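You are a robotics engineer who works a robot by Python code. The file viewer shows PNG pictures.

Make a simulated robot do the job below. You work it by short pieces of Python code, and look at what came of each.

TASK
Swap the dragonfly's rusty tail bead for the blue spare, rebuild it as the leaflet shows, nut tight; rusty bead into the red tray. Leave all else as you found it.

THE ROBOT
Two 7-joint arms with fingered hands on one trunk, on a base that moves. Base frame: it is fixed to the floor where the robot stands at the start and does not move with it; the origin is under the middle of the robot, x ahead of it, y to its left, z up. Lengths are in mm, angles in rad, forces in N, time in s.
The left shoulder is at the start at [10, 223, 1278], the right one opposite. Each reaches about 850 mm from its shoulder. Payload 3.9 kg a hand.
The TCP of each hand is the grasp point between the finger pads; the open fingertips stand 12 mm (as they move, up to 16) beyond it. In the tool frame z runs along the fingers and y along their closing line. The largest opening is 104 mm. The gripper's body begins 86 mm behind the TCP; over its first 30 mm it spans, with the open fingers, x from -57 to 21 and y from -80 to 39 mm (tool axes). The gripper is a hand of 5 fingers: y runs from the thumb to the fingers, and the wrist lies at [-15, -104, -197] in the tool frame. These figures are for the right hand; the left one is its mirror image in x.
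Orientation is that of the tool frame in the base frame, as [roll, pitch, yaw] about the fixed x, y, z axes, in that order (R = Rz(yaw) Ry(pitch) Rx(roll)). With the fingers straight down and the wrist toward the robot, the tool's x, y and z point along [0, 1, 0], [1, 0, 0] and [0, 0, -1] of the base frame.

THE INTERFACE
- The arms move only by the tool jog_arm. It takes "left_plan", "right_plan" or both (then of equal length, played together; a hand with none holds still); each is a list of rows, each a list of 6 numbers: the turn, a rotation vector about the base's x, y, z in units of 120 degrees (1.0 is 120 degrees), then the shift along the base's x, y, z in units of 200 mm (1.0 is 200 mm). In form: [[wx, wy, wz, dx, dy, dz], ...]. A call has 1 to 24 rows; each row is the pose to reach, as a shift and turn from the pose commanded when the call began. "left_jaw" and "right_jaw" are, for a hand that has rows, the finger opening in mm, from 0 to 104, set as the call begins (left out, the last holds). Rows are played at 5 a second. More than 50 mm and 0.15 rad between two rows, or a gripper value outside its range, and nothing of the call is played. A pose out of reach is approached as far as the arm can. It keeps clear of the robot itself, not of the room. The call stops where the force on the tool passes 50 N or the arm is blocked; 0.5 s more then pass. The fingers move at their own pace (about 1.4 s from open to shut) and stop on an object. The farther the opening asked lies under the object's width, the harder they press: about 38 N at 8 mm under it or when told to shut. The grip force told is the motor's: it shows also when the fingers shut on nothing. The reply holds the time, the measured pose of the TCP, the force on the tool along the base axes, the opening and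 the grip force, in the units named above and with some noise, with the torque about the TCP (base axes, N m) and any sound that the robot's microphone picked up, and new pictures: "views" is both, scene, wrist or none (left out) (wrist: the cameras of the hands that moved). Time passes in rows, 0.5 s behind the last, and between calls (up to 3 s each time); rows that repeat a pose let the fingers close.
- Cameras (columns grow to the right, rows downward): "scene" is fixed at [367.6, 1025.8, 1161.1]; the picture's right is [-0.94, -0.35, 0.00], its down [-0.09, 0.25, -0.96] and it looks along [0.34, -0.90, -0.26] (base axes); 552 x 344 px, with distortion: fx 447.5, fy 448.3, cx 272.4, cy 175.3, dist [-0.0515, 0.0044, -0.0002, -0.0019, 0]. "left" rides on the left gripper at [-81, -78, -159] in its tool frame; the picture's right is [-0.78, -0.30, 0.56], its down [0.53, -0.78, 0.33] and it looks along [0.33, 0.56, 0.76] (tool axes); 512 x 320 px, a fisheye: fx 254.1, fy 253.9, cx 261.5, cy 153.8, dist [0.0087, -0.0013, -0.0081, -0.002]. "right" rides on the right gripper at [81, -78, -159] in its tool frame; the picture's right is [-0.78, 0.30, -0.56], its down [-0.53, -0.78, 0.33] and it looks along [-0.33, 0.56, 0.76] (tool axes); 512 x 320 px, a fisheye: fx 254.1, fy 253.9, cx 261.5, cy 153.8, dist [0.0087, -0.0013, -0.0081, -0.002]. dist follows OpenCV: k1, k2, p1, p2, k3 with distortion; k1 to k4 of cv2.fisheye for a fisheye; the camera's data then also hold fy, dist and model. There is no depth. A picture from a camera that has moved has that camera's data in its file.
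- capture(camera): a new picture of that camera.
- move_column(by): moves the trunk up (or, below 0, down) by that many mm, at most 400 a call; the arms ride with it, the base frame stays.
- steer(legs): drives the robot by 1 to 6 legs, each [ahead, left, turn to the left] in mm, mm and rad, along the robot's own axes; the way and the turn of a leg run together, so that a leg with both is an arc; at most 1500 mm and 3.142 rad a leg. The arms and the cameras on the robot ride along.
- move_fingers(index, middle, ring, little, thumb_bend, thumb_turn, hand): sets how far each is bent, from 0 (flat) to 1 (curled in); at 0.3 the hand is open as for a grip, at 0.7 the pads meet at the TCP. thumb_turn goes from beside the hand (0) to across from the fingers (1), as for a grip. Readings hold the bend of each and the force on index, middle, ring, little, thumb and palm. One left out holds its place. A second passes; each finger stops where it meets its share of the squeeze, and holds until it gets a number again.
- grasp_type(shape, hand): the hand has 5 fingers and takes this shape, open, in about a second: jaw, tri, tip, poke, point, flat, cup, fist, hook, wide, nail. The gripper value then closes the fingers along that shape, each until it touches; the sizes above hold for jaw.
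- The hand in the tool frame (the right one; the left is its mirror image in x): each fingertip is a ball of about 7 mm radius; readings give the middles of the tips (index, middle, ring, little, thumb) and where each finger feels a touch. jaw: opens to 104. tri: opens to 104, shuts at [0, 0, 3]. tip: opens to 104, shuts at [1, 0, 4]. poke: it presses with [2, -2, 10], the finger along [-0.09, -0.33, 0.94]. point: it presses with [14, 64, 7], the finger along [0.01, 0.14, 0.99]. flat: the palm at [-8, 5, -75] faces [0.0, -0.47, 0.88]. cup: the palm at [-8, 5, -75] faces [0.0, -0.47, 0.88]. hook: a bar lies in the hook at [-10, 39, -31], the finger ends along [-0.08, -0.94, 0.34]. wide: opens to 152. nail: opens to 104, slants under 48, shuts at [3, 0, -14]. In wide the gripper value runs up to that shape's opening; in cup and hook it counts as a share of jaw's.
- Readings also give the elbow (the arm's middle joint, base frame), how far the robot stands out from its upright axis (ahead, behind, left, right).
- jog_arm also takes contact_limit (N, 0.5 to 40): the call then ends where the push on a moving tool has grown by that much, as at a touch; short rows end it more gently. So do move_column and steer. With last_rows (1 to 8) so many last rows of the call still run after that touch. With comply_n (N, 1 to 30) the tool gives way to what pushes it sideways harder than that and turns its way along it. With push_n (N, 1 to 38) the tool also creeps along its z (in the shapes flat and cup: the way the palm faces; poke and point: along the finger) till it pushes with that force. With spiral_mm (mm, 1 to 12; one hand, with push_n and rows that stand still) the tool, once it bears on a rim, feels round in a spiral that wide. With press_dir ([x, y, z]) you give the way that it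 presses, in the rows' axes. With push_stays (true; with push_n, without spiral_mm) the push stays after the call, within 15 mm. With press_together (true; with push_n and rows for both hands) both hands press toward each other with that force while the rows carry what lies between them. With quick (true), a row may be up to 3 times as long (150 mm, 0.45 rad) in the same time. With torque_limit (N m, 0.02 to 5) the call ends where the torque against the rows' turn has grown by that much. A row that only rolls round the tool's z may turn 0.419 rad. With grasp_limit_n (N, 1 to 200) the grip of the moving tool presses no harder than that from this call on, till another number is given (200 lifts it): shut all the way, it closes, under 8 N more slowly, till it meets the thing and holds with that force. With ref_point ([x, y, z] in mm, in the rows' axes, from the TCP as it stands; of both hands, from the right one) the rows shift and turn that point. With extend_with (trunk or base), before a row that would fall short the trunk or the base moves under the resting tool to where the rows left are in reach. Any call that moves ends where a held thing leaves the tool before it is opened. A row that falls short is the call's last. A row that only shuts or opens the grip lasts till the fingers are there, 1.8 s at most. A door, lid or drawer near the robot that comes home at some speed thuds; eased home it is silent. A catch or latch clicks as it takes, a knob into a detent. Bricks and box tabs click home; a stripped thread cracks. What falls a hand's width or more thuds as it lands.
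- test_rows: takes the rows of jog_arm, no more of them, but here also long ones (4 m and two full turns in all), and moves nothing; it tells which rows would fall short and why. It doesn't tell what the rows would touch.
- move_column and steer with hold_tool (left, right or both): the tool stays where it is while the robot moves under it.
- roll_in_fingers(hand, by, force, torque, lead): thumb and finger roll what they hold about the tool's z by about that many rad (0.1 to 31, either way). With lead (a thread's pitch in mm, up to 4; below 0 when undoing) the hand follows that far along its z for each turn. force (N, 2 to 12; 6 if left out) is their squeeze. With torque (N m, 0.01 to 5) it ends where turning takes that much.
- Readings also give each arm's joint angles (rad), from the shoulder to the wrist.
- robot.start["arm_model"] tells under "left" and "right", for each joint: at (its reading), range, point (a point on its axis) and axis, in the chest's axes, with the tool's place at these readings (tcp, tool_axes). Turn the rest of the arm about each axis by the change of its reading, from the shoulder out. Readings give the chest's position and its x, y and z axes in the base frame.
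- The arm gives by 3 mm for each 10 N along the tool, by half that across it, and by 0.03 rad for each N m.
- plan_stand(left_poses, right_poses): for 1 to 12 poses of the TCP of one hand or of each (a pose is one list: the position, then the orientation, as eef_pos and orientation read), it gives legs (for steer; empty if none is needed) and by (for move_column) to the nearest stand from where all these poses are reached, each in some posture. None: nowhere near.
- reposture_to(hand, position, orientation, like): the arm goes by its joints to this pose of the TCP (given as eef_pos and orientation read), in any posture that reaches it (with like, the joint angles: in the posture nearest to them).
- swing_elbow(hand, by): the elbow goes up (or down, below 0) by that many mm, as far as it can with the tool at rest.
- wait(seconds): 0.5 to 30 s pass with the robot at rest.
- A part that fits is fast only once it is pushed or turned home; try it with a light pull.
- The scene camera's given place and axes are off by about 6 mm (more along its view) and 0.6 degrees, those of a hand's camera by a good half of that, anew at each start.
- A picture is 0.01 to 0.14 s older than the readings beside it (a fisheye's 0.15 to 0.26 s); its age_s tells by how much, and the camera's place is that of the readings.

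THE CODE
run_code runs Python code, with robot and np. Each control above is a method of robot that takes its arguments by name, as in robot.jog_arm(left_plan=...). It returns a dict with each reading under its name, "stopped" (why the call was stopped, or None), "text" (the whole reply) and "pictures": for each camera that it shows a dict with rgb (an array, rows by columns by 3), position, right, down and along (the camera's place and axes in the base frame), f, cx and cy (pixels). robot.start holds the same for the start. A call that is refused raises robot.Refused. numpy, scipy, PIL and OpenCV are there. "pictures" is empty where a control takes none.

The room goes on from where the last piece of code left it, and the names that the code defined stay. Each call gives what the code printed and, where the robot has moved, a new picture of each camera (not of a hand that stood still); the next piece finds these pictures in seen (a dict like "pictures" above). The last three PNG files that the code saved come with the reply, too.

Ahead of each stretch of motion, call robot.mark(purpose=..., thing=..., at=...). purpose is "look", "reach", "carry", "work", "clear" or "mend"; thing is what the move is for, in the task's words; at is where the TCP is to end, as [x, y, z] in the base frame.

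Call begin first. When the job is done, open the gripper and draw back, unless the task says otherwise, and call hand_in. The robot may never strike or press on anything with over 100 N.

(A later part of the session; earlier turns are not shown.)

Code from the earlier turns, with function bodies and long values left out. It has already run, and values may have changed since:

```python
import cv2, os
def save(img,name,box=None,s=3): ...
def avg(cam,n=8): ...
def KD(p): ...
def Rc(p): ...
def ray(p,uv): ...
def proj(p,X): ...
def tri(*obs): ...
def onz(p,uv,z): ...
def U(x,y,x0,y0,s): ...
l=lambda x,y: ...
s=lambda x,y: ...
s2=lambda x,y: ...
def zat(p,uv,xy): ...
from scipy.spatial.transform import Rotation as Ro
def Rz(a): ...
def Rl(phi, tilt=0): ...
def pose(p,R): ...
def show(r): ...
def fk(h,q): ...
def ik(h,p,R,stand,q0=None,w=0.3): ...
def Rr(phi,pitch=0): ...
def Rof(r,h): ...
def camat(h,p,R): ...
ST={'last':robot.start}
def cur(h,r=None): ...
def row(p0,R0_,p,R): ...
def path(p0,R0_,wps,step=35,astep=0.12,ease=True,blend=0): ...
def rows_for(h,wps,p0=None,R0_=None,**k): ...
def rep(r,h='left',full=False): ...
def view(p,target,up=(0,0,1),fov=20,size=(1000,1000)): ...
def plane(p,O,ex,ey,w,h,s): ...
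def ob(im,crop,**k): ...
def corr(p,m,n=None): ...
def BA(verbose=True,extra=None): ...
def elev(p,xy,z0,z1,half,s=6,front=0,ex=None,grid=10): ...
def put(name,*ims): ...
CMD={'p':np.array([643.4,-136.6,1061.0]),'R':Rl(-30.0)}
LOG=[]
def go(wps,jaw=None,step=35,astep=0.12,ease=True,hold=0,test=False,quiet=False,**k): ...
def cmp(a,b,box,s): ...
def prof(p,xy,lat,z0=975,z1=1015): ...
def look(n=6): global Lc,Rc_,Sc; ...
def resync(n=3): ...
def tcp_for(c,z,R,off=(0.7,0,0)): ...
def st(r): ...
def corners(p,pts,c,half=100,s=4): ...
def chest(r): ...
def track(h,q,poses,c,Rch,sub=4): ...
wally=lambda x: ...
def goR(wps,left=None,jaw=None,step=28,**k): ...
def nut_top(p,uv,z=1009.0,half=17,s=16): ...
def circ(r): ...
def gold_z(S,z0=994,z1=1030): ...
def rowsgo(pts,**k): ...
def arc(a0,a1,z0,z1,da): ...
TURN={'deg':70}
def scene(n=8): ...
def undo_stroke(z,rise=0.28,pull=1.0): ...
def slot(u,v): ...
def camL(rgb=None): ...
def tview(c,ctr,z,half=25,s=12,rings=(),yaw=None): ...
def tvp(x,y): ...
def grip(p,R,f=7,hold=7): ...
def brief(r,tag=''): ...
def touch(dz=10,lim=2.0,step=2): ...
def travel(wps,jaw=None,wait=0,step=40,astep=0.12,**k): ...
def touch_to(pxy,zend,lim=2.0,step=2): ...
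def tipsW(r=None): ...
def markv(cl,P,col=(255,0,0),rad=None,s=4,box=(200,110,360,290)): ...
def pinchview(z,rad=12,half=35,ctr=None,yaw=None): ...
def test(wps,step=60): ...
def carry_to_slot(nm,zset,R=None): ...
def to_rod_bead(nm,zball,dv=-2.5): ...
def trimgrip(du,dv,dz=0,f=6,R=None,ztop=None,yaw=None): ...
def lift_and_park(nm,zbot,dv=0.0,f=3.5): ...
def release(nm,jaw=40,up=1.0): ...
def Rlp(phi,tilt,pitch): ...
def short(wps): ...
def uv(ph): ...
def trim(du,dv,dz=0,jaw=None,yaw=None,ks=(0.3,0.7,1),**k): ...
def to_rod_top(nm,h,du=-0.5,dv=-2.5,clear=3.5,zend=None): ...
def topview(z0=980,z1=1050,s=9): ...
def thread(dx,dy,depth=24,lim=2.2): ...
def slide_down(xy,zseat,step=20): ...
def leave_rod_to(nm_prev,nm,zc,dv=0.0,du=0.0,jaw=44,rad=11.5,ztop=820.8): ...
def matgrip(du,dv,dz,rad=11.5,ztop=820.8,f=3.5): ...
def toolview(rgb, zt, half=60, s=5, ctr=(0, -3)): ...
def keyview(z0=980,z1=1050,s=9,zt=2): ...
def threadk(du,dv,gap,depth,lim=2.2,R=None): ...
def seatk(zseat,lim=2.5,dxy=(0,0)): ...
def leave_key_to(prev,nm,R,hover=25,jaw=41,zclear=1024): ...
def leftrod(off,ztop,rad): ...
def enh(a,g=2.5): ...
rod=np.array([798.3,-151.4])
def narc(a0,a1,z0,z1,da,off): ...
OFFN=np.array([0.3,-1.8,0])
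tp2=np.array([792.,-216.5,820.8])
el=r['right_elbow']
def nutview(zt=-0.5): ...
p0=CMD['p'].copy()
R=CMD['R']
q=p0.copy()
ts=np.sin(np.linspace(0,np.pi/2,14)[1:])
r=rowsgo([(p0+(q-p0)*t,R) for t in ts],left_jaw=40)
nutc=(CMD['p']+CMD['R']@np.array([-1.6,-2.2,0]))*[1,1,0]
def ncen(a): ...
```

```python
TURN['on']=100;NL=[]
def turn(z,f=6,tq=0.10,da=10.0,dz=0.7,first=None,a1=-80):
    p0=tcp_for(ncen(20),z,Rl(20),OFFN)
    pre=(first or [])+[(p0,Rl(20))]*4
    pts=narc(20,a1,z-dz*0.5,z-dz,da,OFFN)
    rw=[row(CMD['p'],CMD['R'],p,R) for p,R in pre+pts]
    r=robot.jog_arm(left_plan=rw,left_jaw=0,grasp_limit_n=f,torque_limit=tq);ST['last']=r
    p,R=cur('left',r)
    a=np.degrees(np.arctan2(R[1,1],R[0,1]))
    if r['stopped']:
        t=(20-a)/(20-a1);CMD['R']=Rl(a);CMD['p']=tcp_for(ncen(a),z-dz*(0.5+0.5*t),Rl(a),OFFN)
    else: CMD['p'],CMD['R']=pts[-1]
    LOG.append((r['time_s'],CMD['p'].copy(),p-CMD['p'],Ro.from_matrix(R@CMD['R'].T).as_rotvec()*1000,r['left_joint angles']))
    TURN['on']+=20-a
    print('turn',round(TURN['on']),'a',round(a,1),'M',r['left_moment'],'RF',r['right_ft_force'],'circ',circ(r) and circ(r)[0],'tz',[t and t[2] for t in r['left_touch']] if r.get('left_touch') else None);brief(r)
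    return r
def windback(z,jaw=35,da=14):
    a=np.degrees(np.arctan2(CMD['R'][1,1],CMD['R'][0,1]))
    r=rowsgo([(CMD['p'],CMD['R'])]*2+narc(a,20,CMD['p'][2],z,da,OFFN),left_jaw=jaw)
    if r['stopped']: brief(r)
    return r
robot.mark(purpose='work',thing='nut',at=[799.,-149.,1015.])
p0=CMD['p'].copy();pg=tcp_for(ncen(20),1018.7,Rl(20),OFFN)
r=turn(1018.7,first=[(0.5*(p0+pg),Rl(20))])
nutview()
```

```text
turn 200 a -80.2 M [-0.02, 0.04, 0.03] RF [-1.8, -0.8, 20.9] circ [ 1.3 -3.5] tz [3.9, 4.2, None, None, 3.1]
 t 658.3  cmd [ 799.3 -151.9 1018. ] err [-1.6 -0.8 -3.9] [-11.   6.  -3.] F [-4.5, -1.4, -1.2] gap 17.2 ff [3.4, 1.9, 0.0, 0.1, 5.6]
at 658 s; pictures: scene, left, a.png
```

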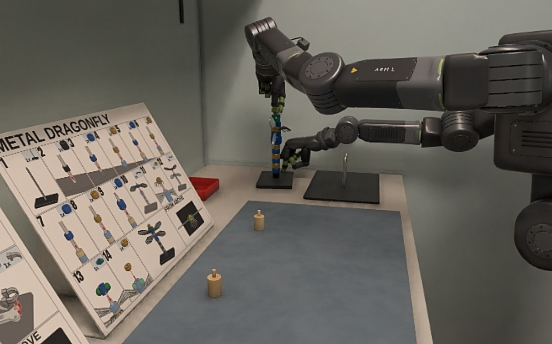

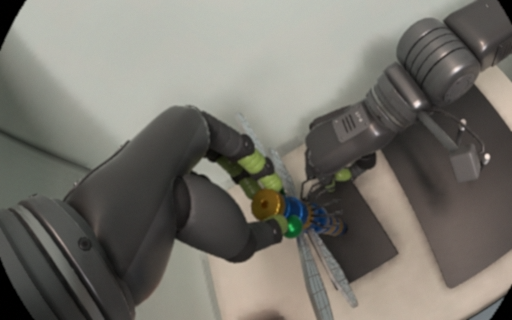

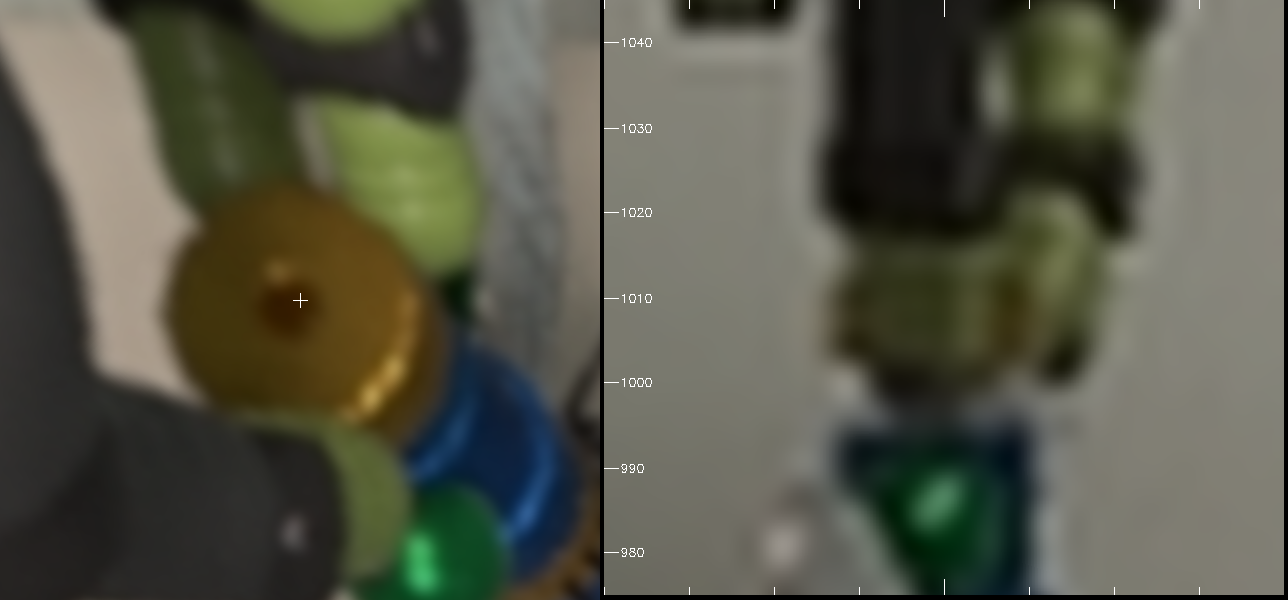

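```python
def ncen(a): return nutc+np.array([-2.1,-0.8,0])*(20-a)/100
def nuth():
    S=dict(Sc);S['rgb']=avg('scene',6)['rgb'];g=gold_z(S,994,1018);NL.append((TURN['on'],g[0],S));return g
z=1018.4
for k in range(3):
    r=windback(z)
    print('height',nuth())
    r=turn(z)
    if r['stopped'] or r['left_finger forces'][4]<2 or np.hypot(*r['left_ft_force'][:2])>6: break
    z-=0.22
put('b.png',*[elev(S,rod,985,1025,20,9) for _,_,S in NL[-4:]])
```

```text
height (1005.3, -1.1)
turn 300 a -80.1 M [-0.01, 0.04, 0.04] RF [-0.4, -0.8, 22.8] circ [ 2.9 -3.2] tz [4.5, 4.0, None, None, 2.7]
 t 667.3  cmd [ 797.8 -152.4 1017.7] err [-1.5 -1.5 -5.8] [-11.   0.  -2.] F [-3.2, -1.4, 0.9] gap 17.8 ff [2.5, 3.3, 0.1, 0.1, 5.4]
height (1005.37, -1.06)
turn 400 a -80.0 M [0.01, 0.0, 0.03] RF [-0.3, -1.4, 22.4] circ [ 1.9 -3.3] tz [3.4, 3.9, None, None, 1.8]
 t 674.7  cmd [ 797.8 -152.4 1017.5] err [-1.2 -1.2 -4. ] [-8.  8. -1.] F [-2.4, 0.1, 0.4] gap 19.7 ff [1.9, 3.1, 0.1, 0.0, 5.3]
height (1005.0, -1.68)
turn 500 a -80.0 M [-0.02, 0.0, 0.05] RF [0.5, -0.8, 21.0] circ [ 2.9 -3. ] tz [2.2, 4.7, None, None, 2.8]
 t 682.3  cmd [ 797.8 -152.4 1017.3] err [-1.1 -0.1 -4.4] [-5.  1. -1.] F [-5.8, 1.2, -0.3] gap 18.8 ff [2.0, 1.7, 0.0, 0.0, 5.7]
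at 682 s; pictures: scene, b.png
```

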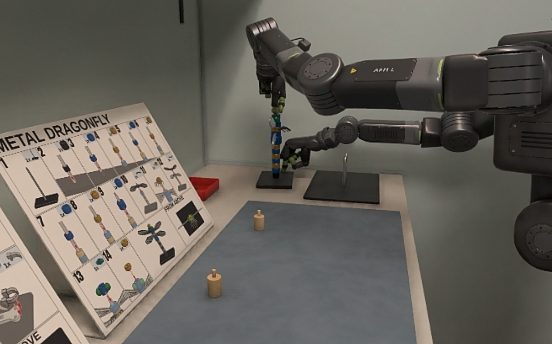

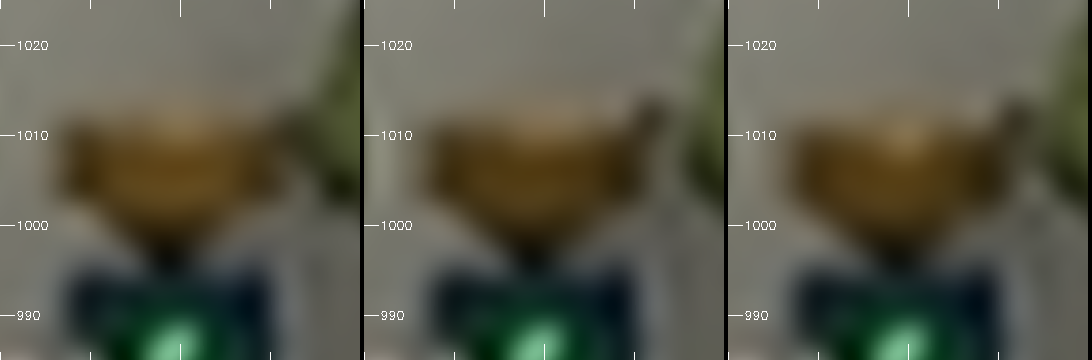

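```python
from scipy import ndimage as ndi
def nutoff(zt=-1.5,show=False):
    rgb=avg('left',4)['rgb'];im=toolview(rgb,zt,30,10,ctr=(0.3,-1.8)).astype(float)
    R_,G_,B_=im[...,0],im[...,1],im[...,2]
    m=((R_-B_)/(R_+10)>0.5)&(R_>G_*1.08)&(G_>R_*0.5)
    m=ndi.binary_fill_holes(ndi.binary_opening(m,iterations=4));lab,n=ndi.label(m);k=lab[240:340,240:340];k=np.bincount(k[k>0]).argmax();m=lab==k
    ys,xs=np.nonzero(m);e=m&~ndi.binary_erosion(m);ey,ex=np.nonzero(e)
    c0=np.array([xs.min()+123,ys.min()+123.]);ang=np.degrees(np.arctan2(-(ey-c0[1]),ex-c0[0]))%360
    s_=(ang>60)&(ang<200)
    from scipy.optimize import least_squares
    c=least_squares(lambda c:np.hypot(ex[s_]-c[0],ey[s_]-c[1])-123,c0,loss='soft_l1',f_scale=4).x
    off=np.array([0.3+(300-c[0])/10,-1.8+(300-c[1])/10,0])
    v=im.astype(np.uint8).copy();v[e]=(255,0,0);cv2.circle(v,(int(c[0]),int(c[1])),123,(255,255,255),1);ST['nv']=v
    return off
r=windback(z);print('height',nuth());print(nutoff(),r['left_eef_pos'],CMD['p'])
put('a.png',ST['nv'],elev(NL[-1][2],rod,975,1045,40,8.5))
```

```text
height (1004.86, -1.62)
[ 2.5 -2.2  0. ] [800.0, -150.8, 1013.6] [ 801.7 -149.4 1017.7]
at 686 s; pictures: scene, left, a.png
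```

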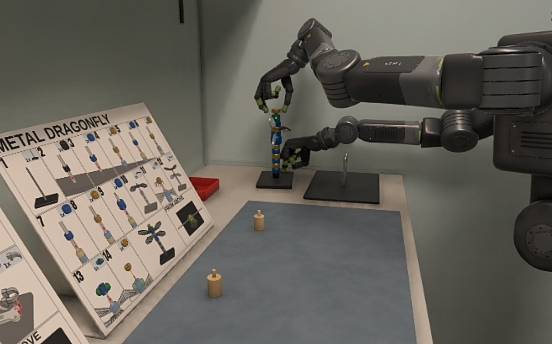

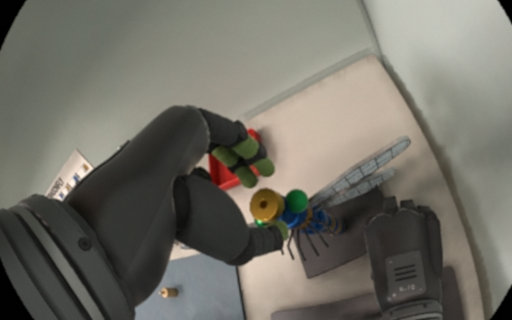

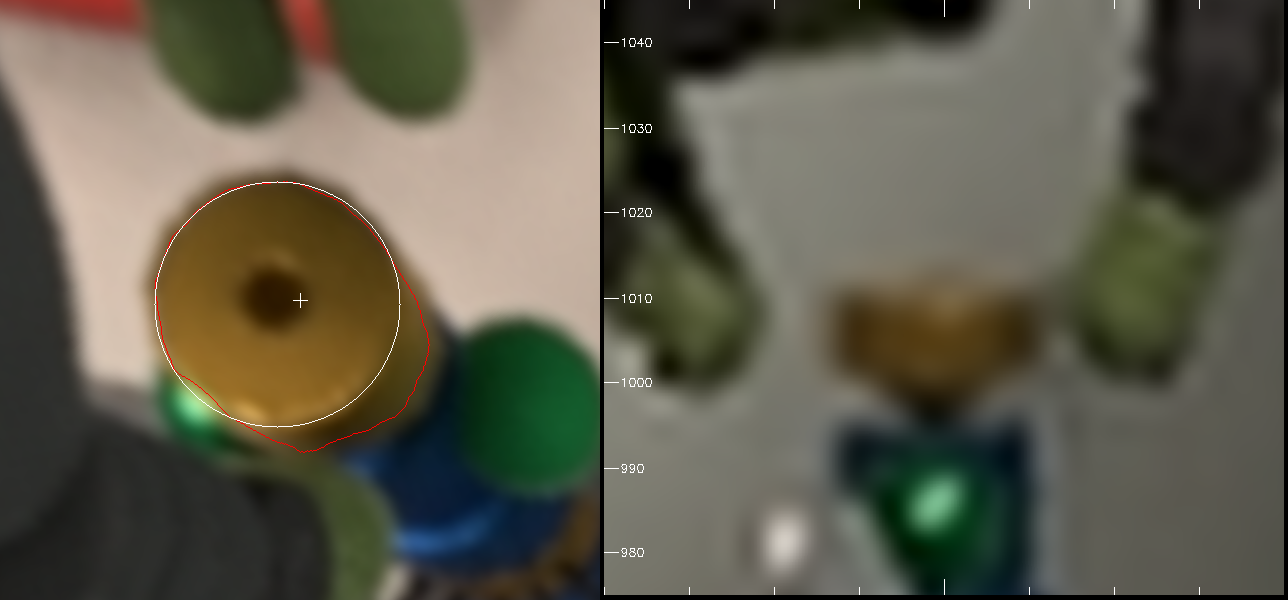

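```python
nutc=np.array([799.1,-147.8,0])
def ncen(a): return nutc+np.array([-0.6,-1.0,0])*(20-a)/100
def ok(r): return not r['stopped'] and r['left_finger forces'][4]>2 and np.hypot(*r['left_ft_force'][:2])<6
z=1017.6
p0=CMD['p'].copy();pg=tcp_for(ncen(20),z,Rl(20),OFFN)
r=turn(z,first=[(0.5*(p0+pg),Rl(20))],da=11.2)
for k in range(3):
    if not ok(r): break
    z-=0.22
    r=windback(z,da=16.7)
    o=nutoff()+[0.5,0.5,0];print('height',nuth(),'off',o)
    if np.linalg.norm(o-OFFN)>3.5: break
    r=turn(z,da=11.2)
put('b.png',*[elev(S,rod,985,1025,20,9) for _,_,S in NL[-4:]])
```

```text
turn 600 a -80.1 M [0.01, 0.02, 0.02] RF [-0.4, -1.0, 22.1] circ [ 0.  -2.8] tz [3.4, 3.3, None, None, 2.4]
 t 689.6  cmd [ 798.5 -150.6 1016.9] err [-0.5  0.1 -4.6] [-11.   3.  -3.] F [0.7, -0.9, 1.0] gap 16.6 ff [1.7, 4.3, 0.0, 0.1, 4.6]
height (1004.7, -1.06) off [ 0.4 -2.9  0. ]
turn 701 a -80.0 M [-0.05, 0.02, -0.02] RF [-0.9, -1.1, 21.3] circ [ 1.5 -2.2] tz [4.5, 3.9, None, None, 2.6]
 t 696.9  cmd [ 798.5 -150.6 1016.7] err [-1.  -1.7 -4.5] [-13.   4.  -0.] F [2.3, -1.2, 0.3] gap 16.8 ff [3.2, 3.0, 0.1, 0.0, 2.8]
height (1004.51, -1.24) off [ 1.2 -1.9  0. ]
turn 801 a -80.4 M [-0.05, -0.03, 0.03] RF [-1.3, -0.8, 22.2] circ [-1.8 -3.4] tz [3.9, 3.8, None, None, 2.6]
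 t 704.0  cmd [ 798.5 -150.6 1016.5] err [ 0.7 -2.5 -4.1] [-15.  -1.  -8.] F [2.6, -1.1, -0.4] gap 15.8 ff [2.7, 6.0, 0.1, 0.0, 5.4]
height (1004.37, -1.15) off [ 0.6 -1.9  0. ]
turn 901 a -80.3 M [0.02, 0.01, 0.04] RF [-1.1, -1.5, 21.5] circ [-0.7 -3.2] tz [4.5, 4.0, None, None, 2.8]
 t 711.0  cmd [ 798.5 -150.6 1016.2] err [-0.4 -1.5 -2.7] [-12.  -1.  -6.] F [1.9, -0.6, 1.1] gap 15.1 ff [3.6, 5.0, 0.1, 0.1, 6.3]
at 711 s; pictures: scene, left, b.png
```

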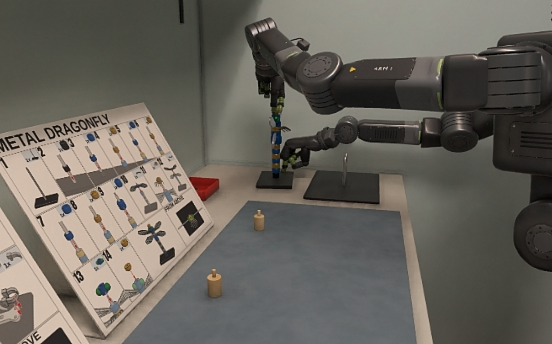

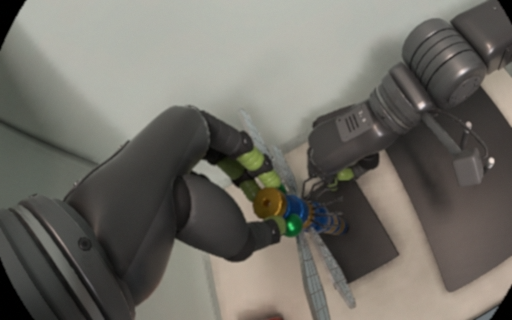

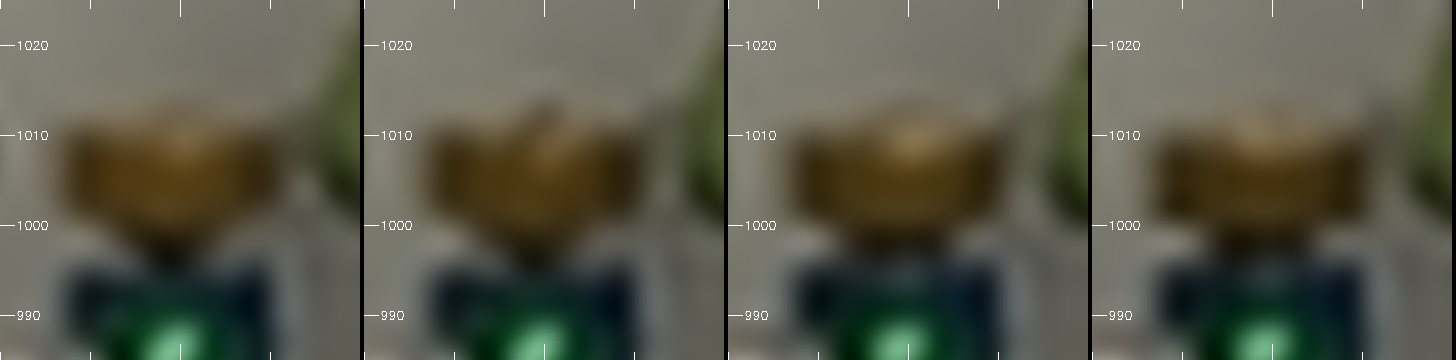

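```python
def ncen(a): return nutc+np.array([0.0,-1.2,0])*(20-a)/100
for k in range(6):
    if not ok(r): break
    z-=0.2
    r=windback(z,da=16.7)
    o=nutoff()+[0.5,0.5,0];print('height',nuth(),'off',o)
    if np.linalg.norm(o-OFFN)>3.5: break
    r=turn(z,da=11.2)
put('b.png',*[elev(S,rod,985,1025,20,9) for _,_,S in NL[-4:]])
```

```text
height (1004.14, -0.95) off [ 0.6 -1.4  0. ]
turn 1001 a -79.6 M [0.0, 0.03, 0.01] RF [-0.9, -0.3, 22.3] circ [ 0.3 -3.8] tz [3.5, 4.7, None, None, 2.7]
 t 718.3  cmd [ 799.1 -150.8 1016. ] err [-1.  -2.3 -4.9] [-13.   7.   7.] F [-0.2, -2.2, 0.3] gap 16.2 ff [5.2, 2.5, 0.1, 0.1, 6.5]
height (1003.79, -1.16) off [-0.1 -2.9  0. ]
turn 1101 a -79.8 M [0.02, 0.02, 0.01] RF [-0.1, -0.1, 21.7] circ [-0.2 -3.4] tz [4.3, 3.4, None, None, 3.1]
 t 725.7  cmd [ 799.1 -150.8 1015.8] err [-1.6 -0.7 -3.5] [-11.   1.   3.] F [-0.8, -1.6, 0.3] gap 16.4 ff [2.6, 3.3, 0.0, 0.0, 4.1]
height (1003.39, -1.12) off [ 0.6 -2.   0. ]
turn 1201 a -80.0 M [-0.03, -0.02, 0.04] RF [-1.1, -1.0, 22.7] circ [ 2.3 -3. ] tz [5.3, 4.3, None, None, 3.1]
 t 732.6  cmd [ 799.1 -150.8 1015.6] err [-2.  -2.2 -5.2] [-13.   5.  -0.] F [-0.7, -1.0, 0.8] gap 15.8 ff [4.6, 3.0, 0.0, 0.0, 6.0]
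height (1003.56, -1.31) off [ 0.6 -1.9  0. ]
turn 1301 a -79.9 M [0.02, 0.0, 0.04] RF [-0.6, -1.2, 22.0] circ [ 0.4 -2.5] tz [5.1, 3.9, None, None, 3.5]
 t 739.7  cmd [ 799.1 -150.8 1015.4] err [-1.1 -0.6 -4.6] [-6.  4.  2.] F [-1.4, 0.3, 1.4] gap 16.3 ff [2.8, 2.2, 0.0, 0.1, 3.5]
height (1003.2, -1.27) off [ 0.6 -2.3  0. ]
turn 1401 a -80.2 M [-0.03, -0.03, 0.03] RF [0.6, -0.5, 22.0] circ [-0.2 -2.9] tz [3.8, 3.9, None, None, 2.9]
 t 747.1  cmd [ 799.1 -150.8 1015.2] err [-0.3 -1.  -4.8] [-9.  5. -4.] F [0.7, -1.3, 1.2] gap 16.9 ff [3.7, 4.1, 0.0, 0.0, 5.6]
height (1002.96, -1.94) off [ 0.4 -2.5  0. ]
turn 1501 a -79.8 M [-0.03, -0.04, 0.02] RF [0.5, -0.6, 22.3] circ [-0.5 -3.2] tz [5.5, 4.0, None, None, 2.6]
 t 754.2  cmd [ 799.1 -150.8 1015. ] err [-1.6 -1.4 -3.9] [-11.   2.   3.] F [1.3, -2.3, 1.0] gap 15.7 ff [4.2, 2.9, 0.0, 0.0, 3.6]
at 754 s; pictures: scene, b.png
```

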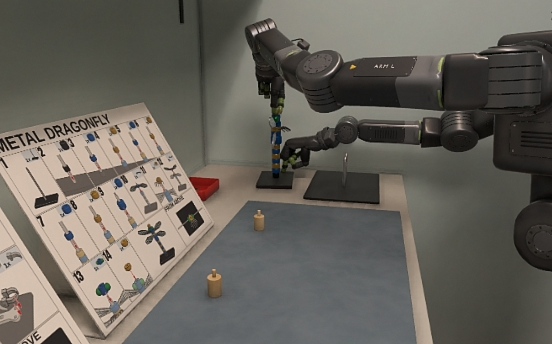

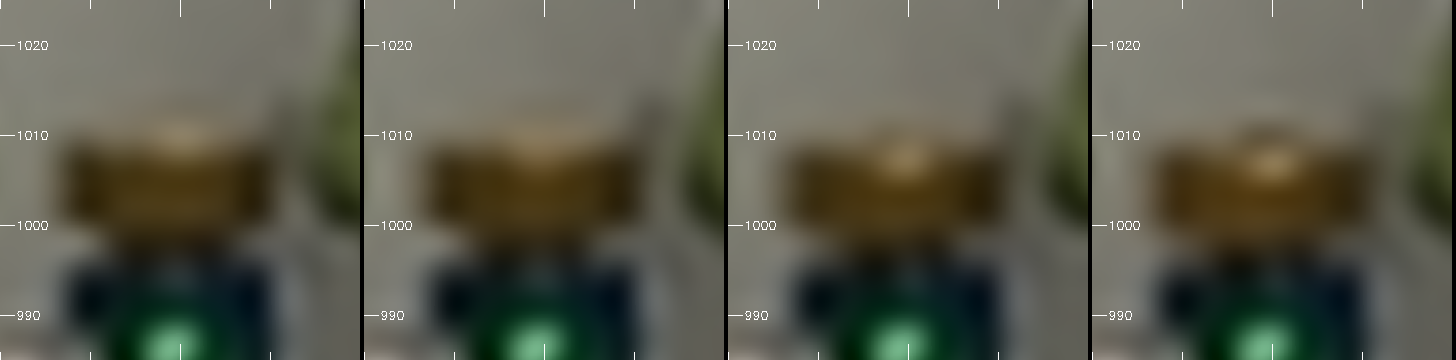

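```python
for k in range(4):
    if not ok(r) or r['left_moment'][2]>0.08: break
    z-=0.2
    r=windback(z,da=16.7)
    o=nutoff()+[0.5,0.5,0];print('height',nuth(),'off',o)
    if np.linalg.norm(o-OFFN)>3.5: break
    r=turn(z,da=8.4,f=9,tq=0.10,dz=0.4)
put('b.png',*[elev(S,rod,985,1025,20,9) for _,_,S in NL[-4:]])
nutview(-1.5)
```

```text
height (1002.8, -1.58) off [ 0.7 -2.7  0. ]
turn 1601 a -80.0 M [-0.01, 0.0, 0.08] RF [-1.7, -0.9, 22.0] circ [-1.5 -3. ] tz [4.8, 4.5, None, None, 1.9]
 t 762.2  cmd [ 799.1 -150.8 1015.1] err [-0.8 -1.1 -3.2] [-6.  8.  0.] F [3.0, -0.3, 0.2] gap 15.9 ff [5.7, 4.7, 0.1, 0.0, 8.1]
height (1002.55, -1.0) off [-0.  -2.5  0. ]
turn 1681 a -60.0 M [-0.01, 0.0, 0.06] RF [-2.3, 0.2, 22.2] circ [-1.5 -3.4] tz [4.2, 4.1, None, None, 2.2]
 t 772.1 stopped in row 15 (left hand): the torque grew by the amount asked; the commanded pose is now the measured one cmd [ 799.7 -150.5 1015. ] err [ 0.7 -0.5 -4. ] [-6. -1. -0.] F [-0.1, -1.5, -0.1] gap 16.5 ff [5.3, 4.0, 0.0, 0.0, 6.9]
at 772 s; pictures: scene, left, b.png, a.png
```

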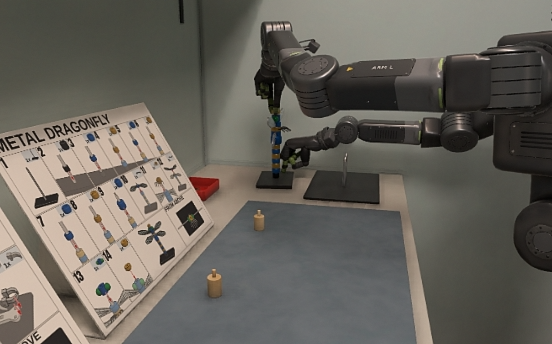

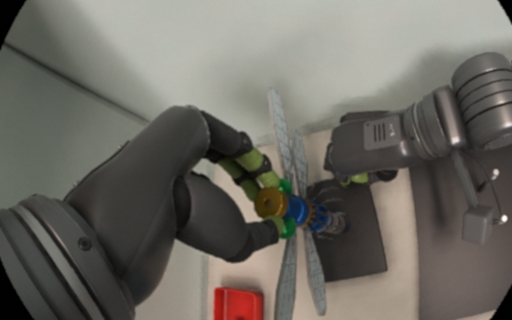

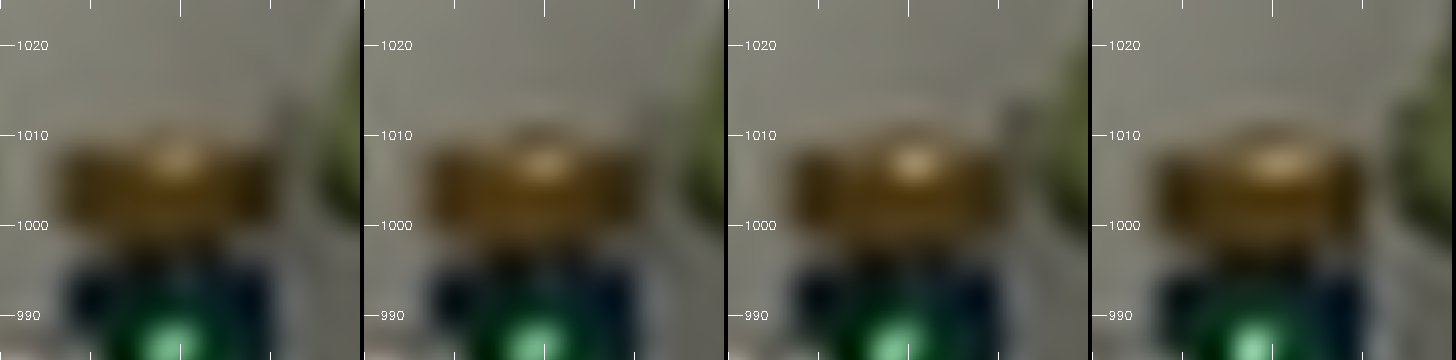

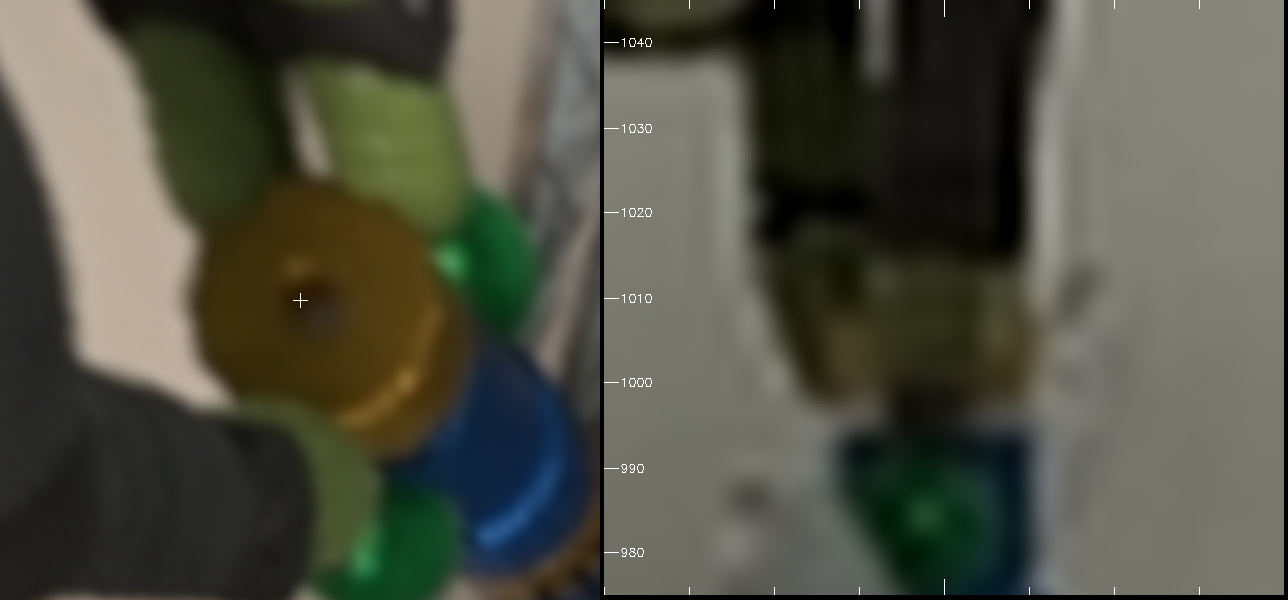

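```python
pm,Rm=cur('left',r)
# the robot's commanded pose is now the measured one
CMD['p'],CMD['R']=pm.copy(),Rm.copy()
E=np.array([-1.0,-1.2,-4.3])   # usual reading minus my earlier command
nutc=nutc+E*[1,1,0]*0.5;z=1014.6-4.0
print(pm,np.degrees(r['left_orientation']),tcp_for(ncen(-60),z,Rl(-60),OFFN))
a=-60.
pts=[(CMD['p'],CMD['R'])]*2+narc(a,20,pm[2],z,8.3,OFFN)
r=rowsgo(pts,left_jaw=35);brief(r,'back')
o=nutoff()+[0.5,0.5,0];print('height',nuth(),'off',o)
put('a.png',toolview(avg('left',8)['rgb'],-1.5,22,14,ctr=(0.3,-1.8)),elev(NL[-1][2],rod,975,1045,40,8.5))
```

```text
[ 800.4 -151.  1011. ] [179.7   0.1  30. ] [ 799.2 -151.1 1010.6]
back t 775.9  cmd [ 800.4 -148.1 1010.6] err [ 0.3 -0.3 -1.6] [ 2.  4. -3.] F [0.4, -1.0, 0.8] gap 35.6 ff [0.0, 0.0, 0.0, 0.0, 0.0]
height (1002.57, -0.85) off [ 0.2 -1.3  0. ]
at 776 s; pictures: scene, left, a.png
```

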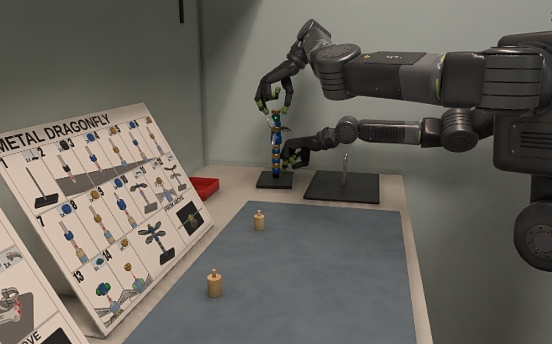

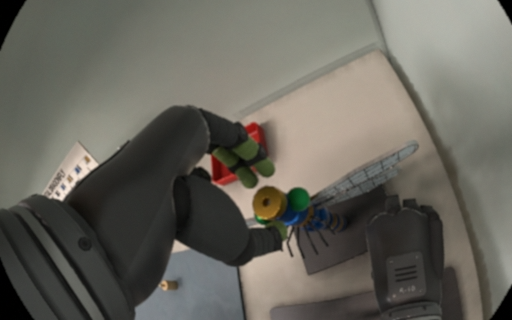

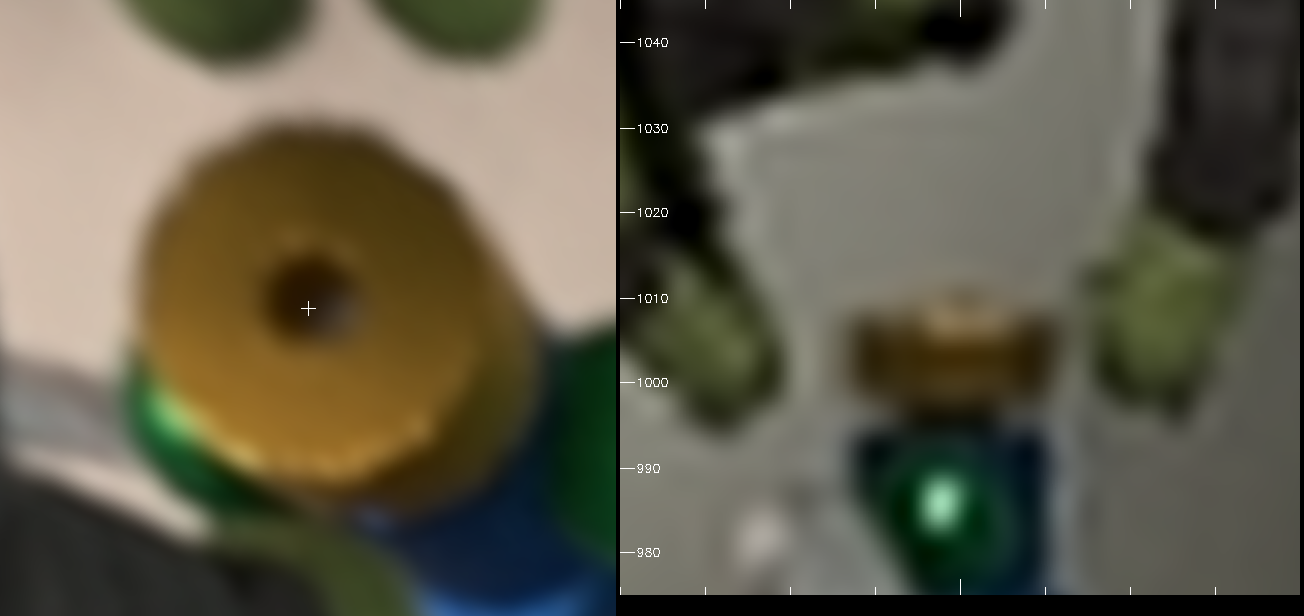

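```python
def tighten(z,f,tq,a0=20,span=50,da=3.0):
    p0=tcp_for(ncen(a0),z,Rl(a0),OFFN)
    r=rowsgo([(p0,Rl(a0))]*4,left_jaw=0,grasp_limit_n=f);brief(r,'grip');st(r);print(r.get('left_mean force'),circ(r))
    if r['stopped']: return r
    pts=narc(a0,a0-span,z,z,da,OFFN)
    r=rowsgo(pts,torque_limit=tq);p,R=cur('left',r);a=np.degrees(np.arctan2(R[1,1],R[0,1]))
    brief(r,'turn');st(r);print('a',a,'RF',r['right_ft_force'],r['right_moment'])
    return r
r=tighten(1011.4,16,0.22)
nutview(-1.5)
```

```text
grip t 778.3  cmd [ 800.4 -148.1 1011.4] err [-1.4 -0.5 -1.2] [ 2.  4. -5.] F [-2.5, -0.1, 0.2] gap 15.0 ff [6.9, 7.3, 0.0, 0.0, 15.8]
   M [-0.04, -0.02, 0.07] tips [[-9.0, 12.8, 3.9], [9.2, 14.0, 3.1], [-0.1, -17.5, 2.4]] touch [[-6.0, 8.7, 4.0], [4.7, 10.1, 4.0], None, None, [-0.2, -13.0, 2.9]]
[-2.72, -0.49, 0.19] (array([ 1. , -0.7]), np.float64(16.827134354739837), array([126.6,  61. , -93.9]))
turn t 782.6  cmd [ 800.  -150.2 1011.4] err [-2.  -1.1  0.4] [ 1. -4.  6.] F [-3.5, -1.5, 0.0] gap 14.3 ff [6.7, 8.7, 0.1, 0.0, 19.0]
   M [-0.03, -0.03, 0.19] tips [[-10.0, 12.1, 3.8], [9.4, 13.8, 4.1], [-1.2, -18.8, 2.7]] touch [[-7.1, 8.4, 4.2], [7.7, 8.6, 3.6], None, None, [1.2, -12.2, 2.5]]
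a -29.667989817379667 RF [-1.2, 1.3, 21.5] [0.0, -0.17, 0.02]
at 783 s; pictures: scene, left, a.png
```

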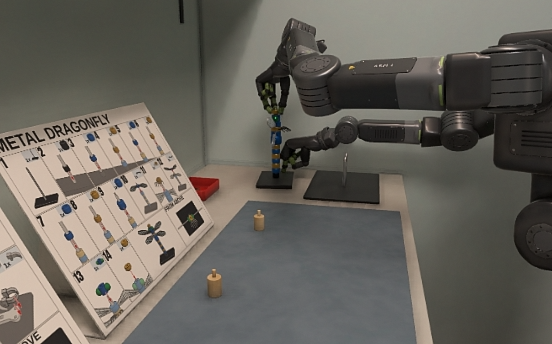

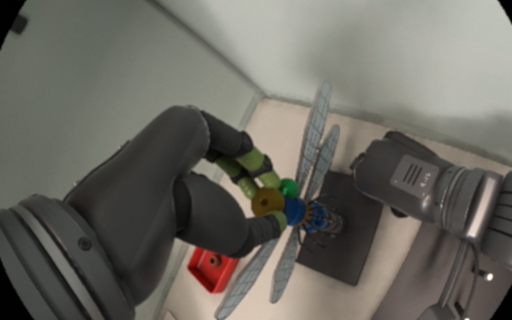

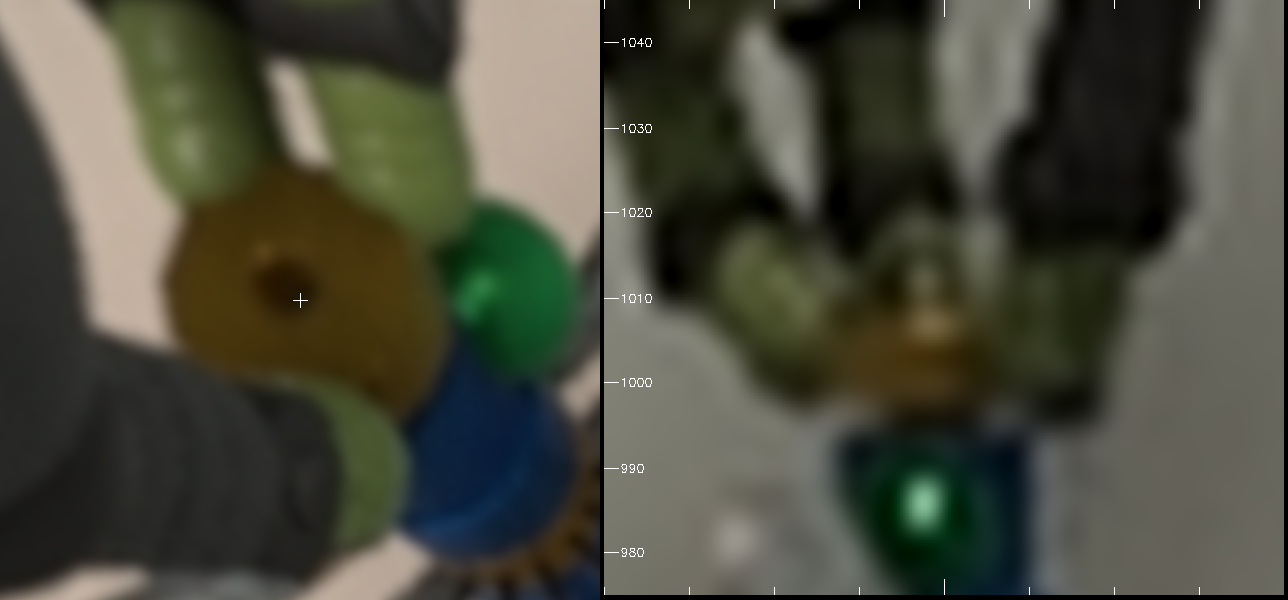

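```python
imA=toolview(avg('left',12)['rgb'],-1.5,20,15,ctr=(1.3,-0.8))
pts=narc(-30,-45,1011.4,1011.4,3,OFFN);pts=[(p+np.array([-0.7,-0.3,0])*min(1,(i+1)/3),R) for i,(p,R) in enumerate(pts)];pts+=[pts[-1]]*1
r=rowsgo(pts,torque_limit=0.12);brief(r,'turn');st(r)
imB=toolview(avg('left',12)['rgb'],-1.5,20,15,ctr=(1.3,-0.8))
put('a.png',enh(imA,1.8),enh(imB,1.8))
```

```text
turn t 784.1  cmd [ 799.  -151.  1011.4] err [-1.4 -0.5  0.2] [-1. -4.  1.] F [-3.0, -0.6, -0.5] gap 15.6 ff [6.4, 9.2, 0.1, 0.1, 18.9]
   M [0.0, 0.0, 0.23] tips [[-10.0, 12.1, 3.8], [8.0, 14.0, 2.7], [-1.2, -18.8, 2.7]] touch [[-7.1, 8.8, 4.3], [6.8, 10.7, 2.7], None, None, [0.5, -14.7, 3.0]]
at 784 s; pictures: scene, left, a.png
```

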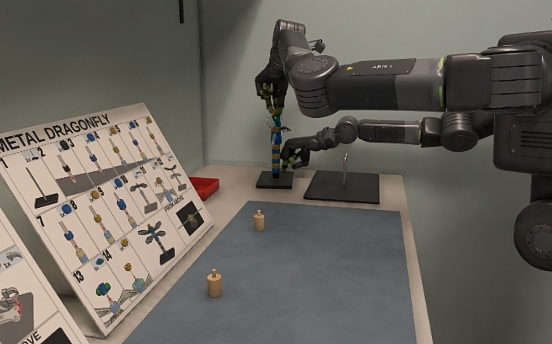

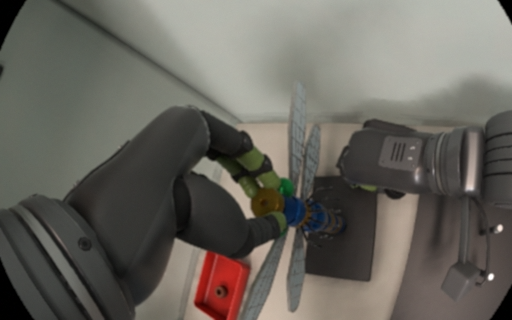

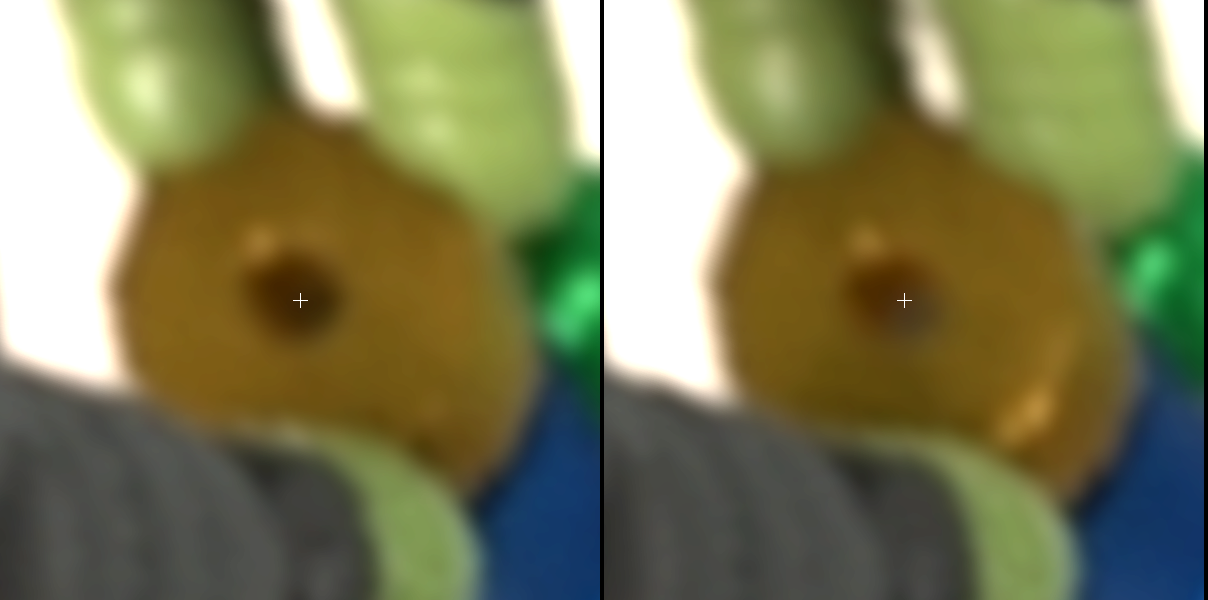

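```python
d0=CMD['p']-tcp_for(ncen(-45),1011.4,Rl(-45),OFFN)
pts=narc(-45,-72,1011.4,1011.3,3,OFFN);pts=[(p+d0+np.array([-0.5,0,0])*min(1,(i+1)/3),R) for i,(p,R) in enumerate(pts)];pts+=[pts[-1]]*1
r=rowsgo(pts,torque_limit=0.09);brief(r,'turn');st(r);print(np.degrees(r['left_orientation']),r['right_ft_force'])
imC=toolview(avg('left',12)['rgb'],-1.5,20,15,ctr=(1.3,-0.8))
put('a.png',enh(imB,1.8),enh(imC,1.8))
print([robot.capture(camera='scene').get('left_moment') for i in range(4)])
```

```text
turn t 787.2  cmd [ 797.7 -151.6 1011.3] err [-1.8 -0.4  0.1] [-3. -1.  7.] F [-5.5, 1.6, -0.6] gap 14.5 ff [5.9, 9.0, 0.0, 0.1, 19.6]
   M [0.01, 0.01, 0.25] tips [[-10.0, 12.1, 3.8], [7.7, 13.7, 4.3], [0.8, -17.8, 2.2]] touch [[-7.3, 7.8, 4.1], [5.4, 9.9, 3.9], None, None, [1.6, -14.0, 4.0]]
[179.8   0.   18.4] [0.2, -0.5, 21.3]
[None, None, None, None]
at 787 s; pictures: scene, left, a.png
```

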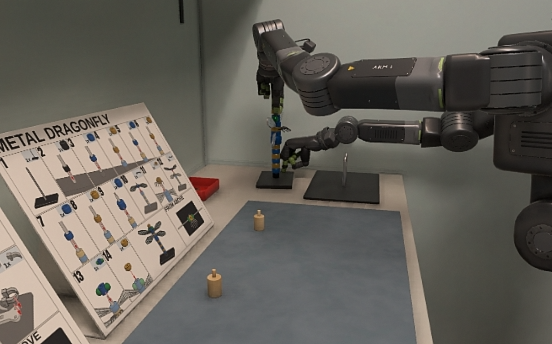

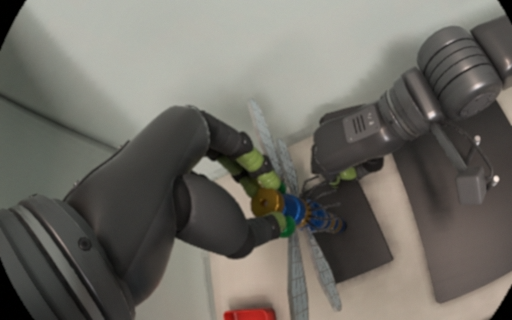

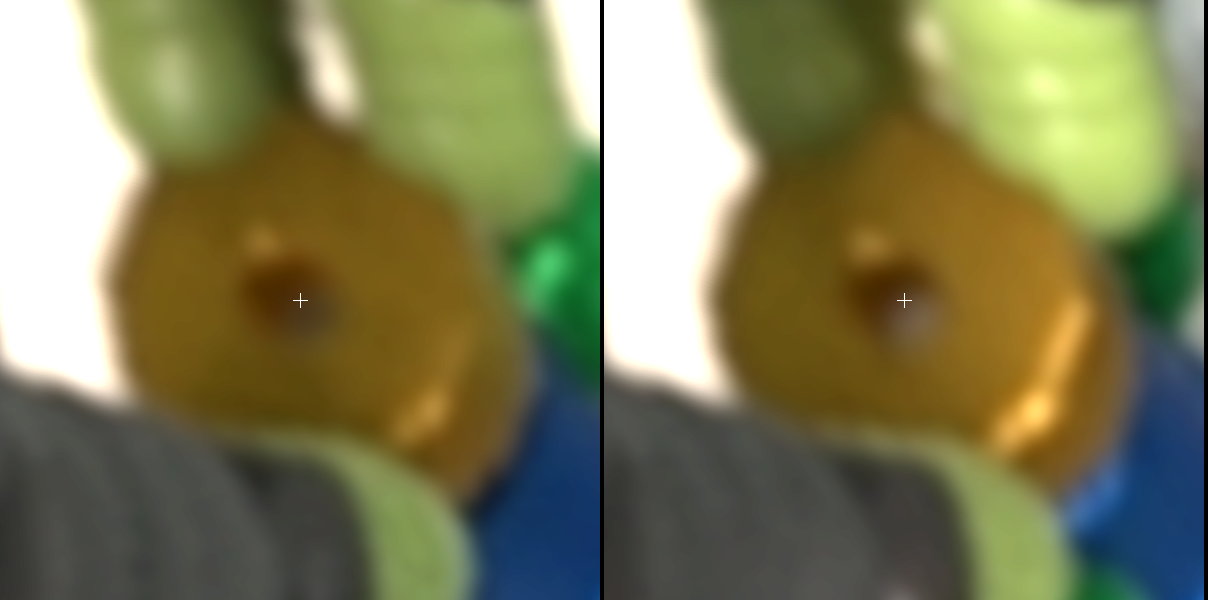

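```python
look(8)
cl=camL(ST['Lraw']['rgb'])
put('a.png',tview(cl,nutc,813,110,3.5,yaw=15.5),tview(Rc_,rod,810.9,110,3.5,yaw=15.5))
put('b.png',ST['Rraw']['rgb'],cv2.resize(Sc['rgb'][90:200,240:380],None,fx=5,fy=5,interpolation=cv2.INTER_CUBIC))
```

```text
at 787 s; pictures: a.png, b.png
```

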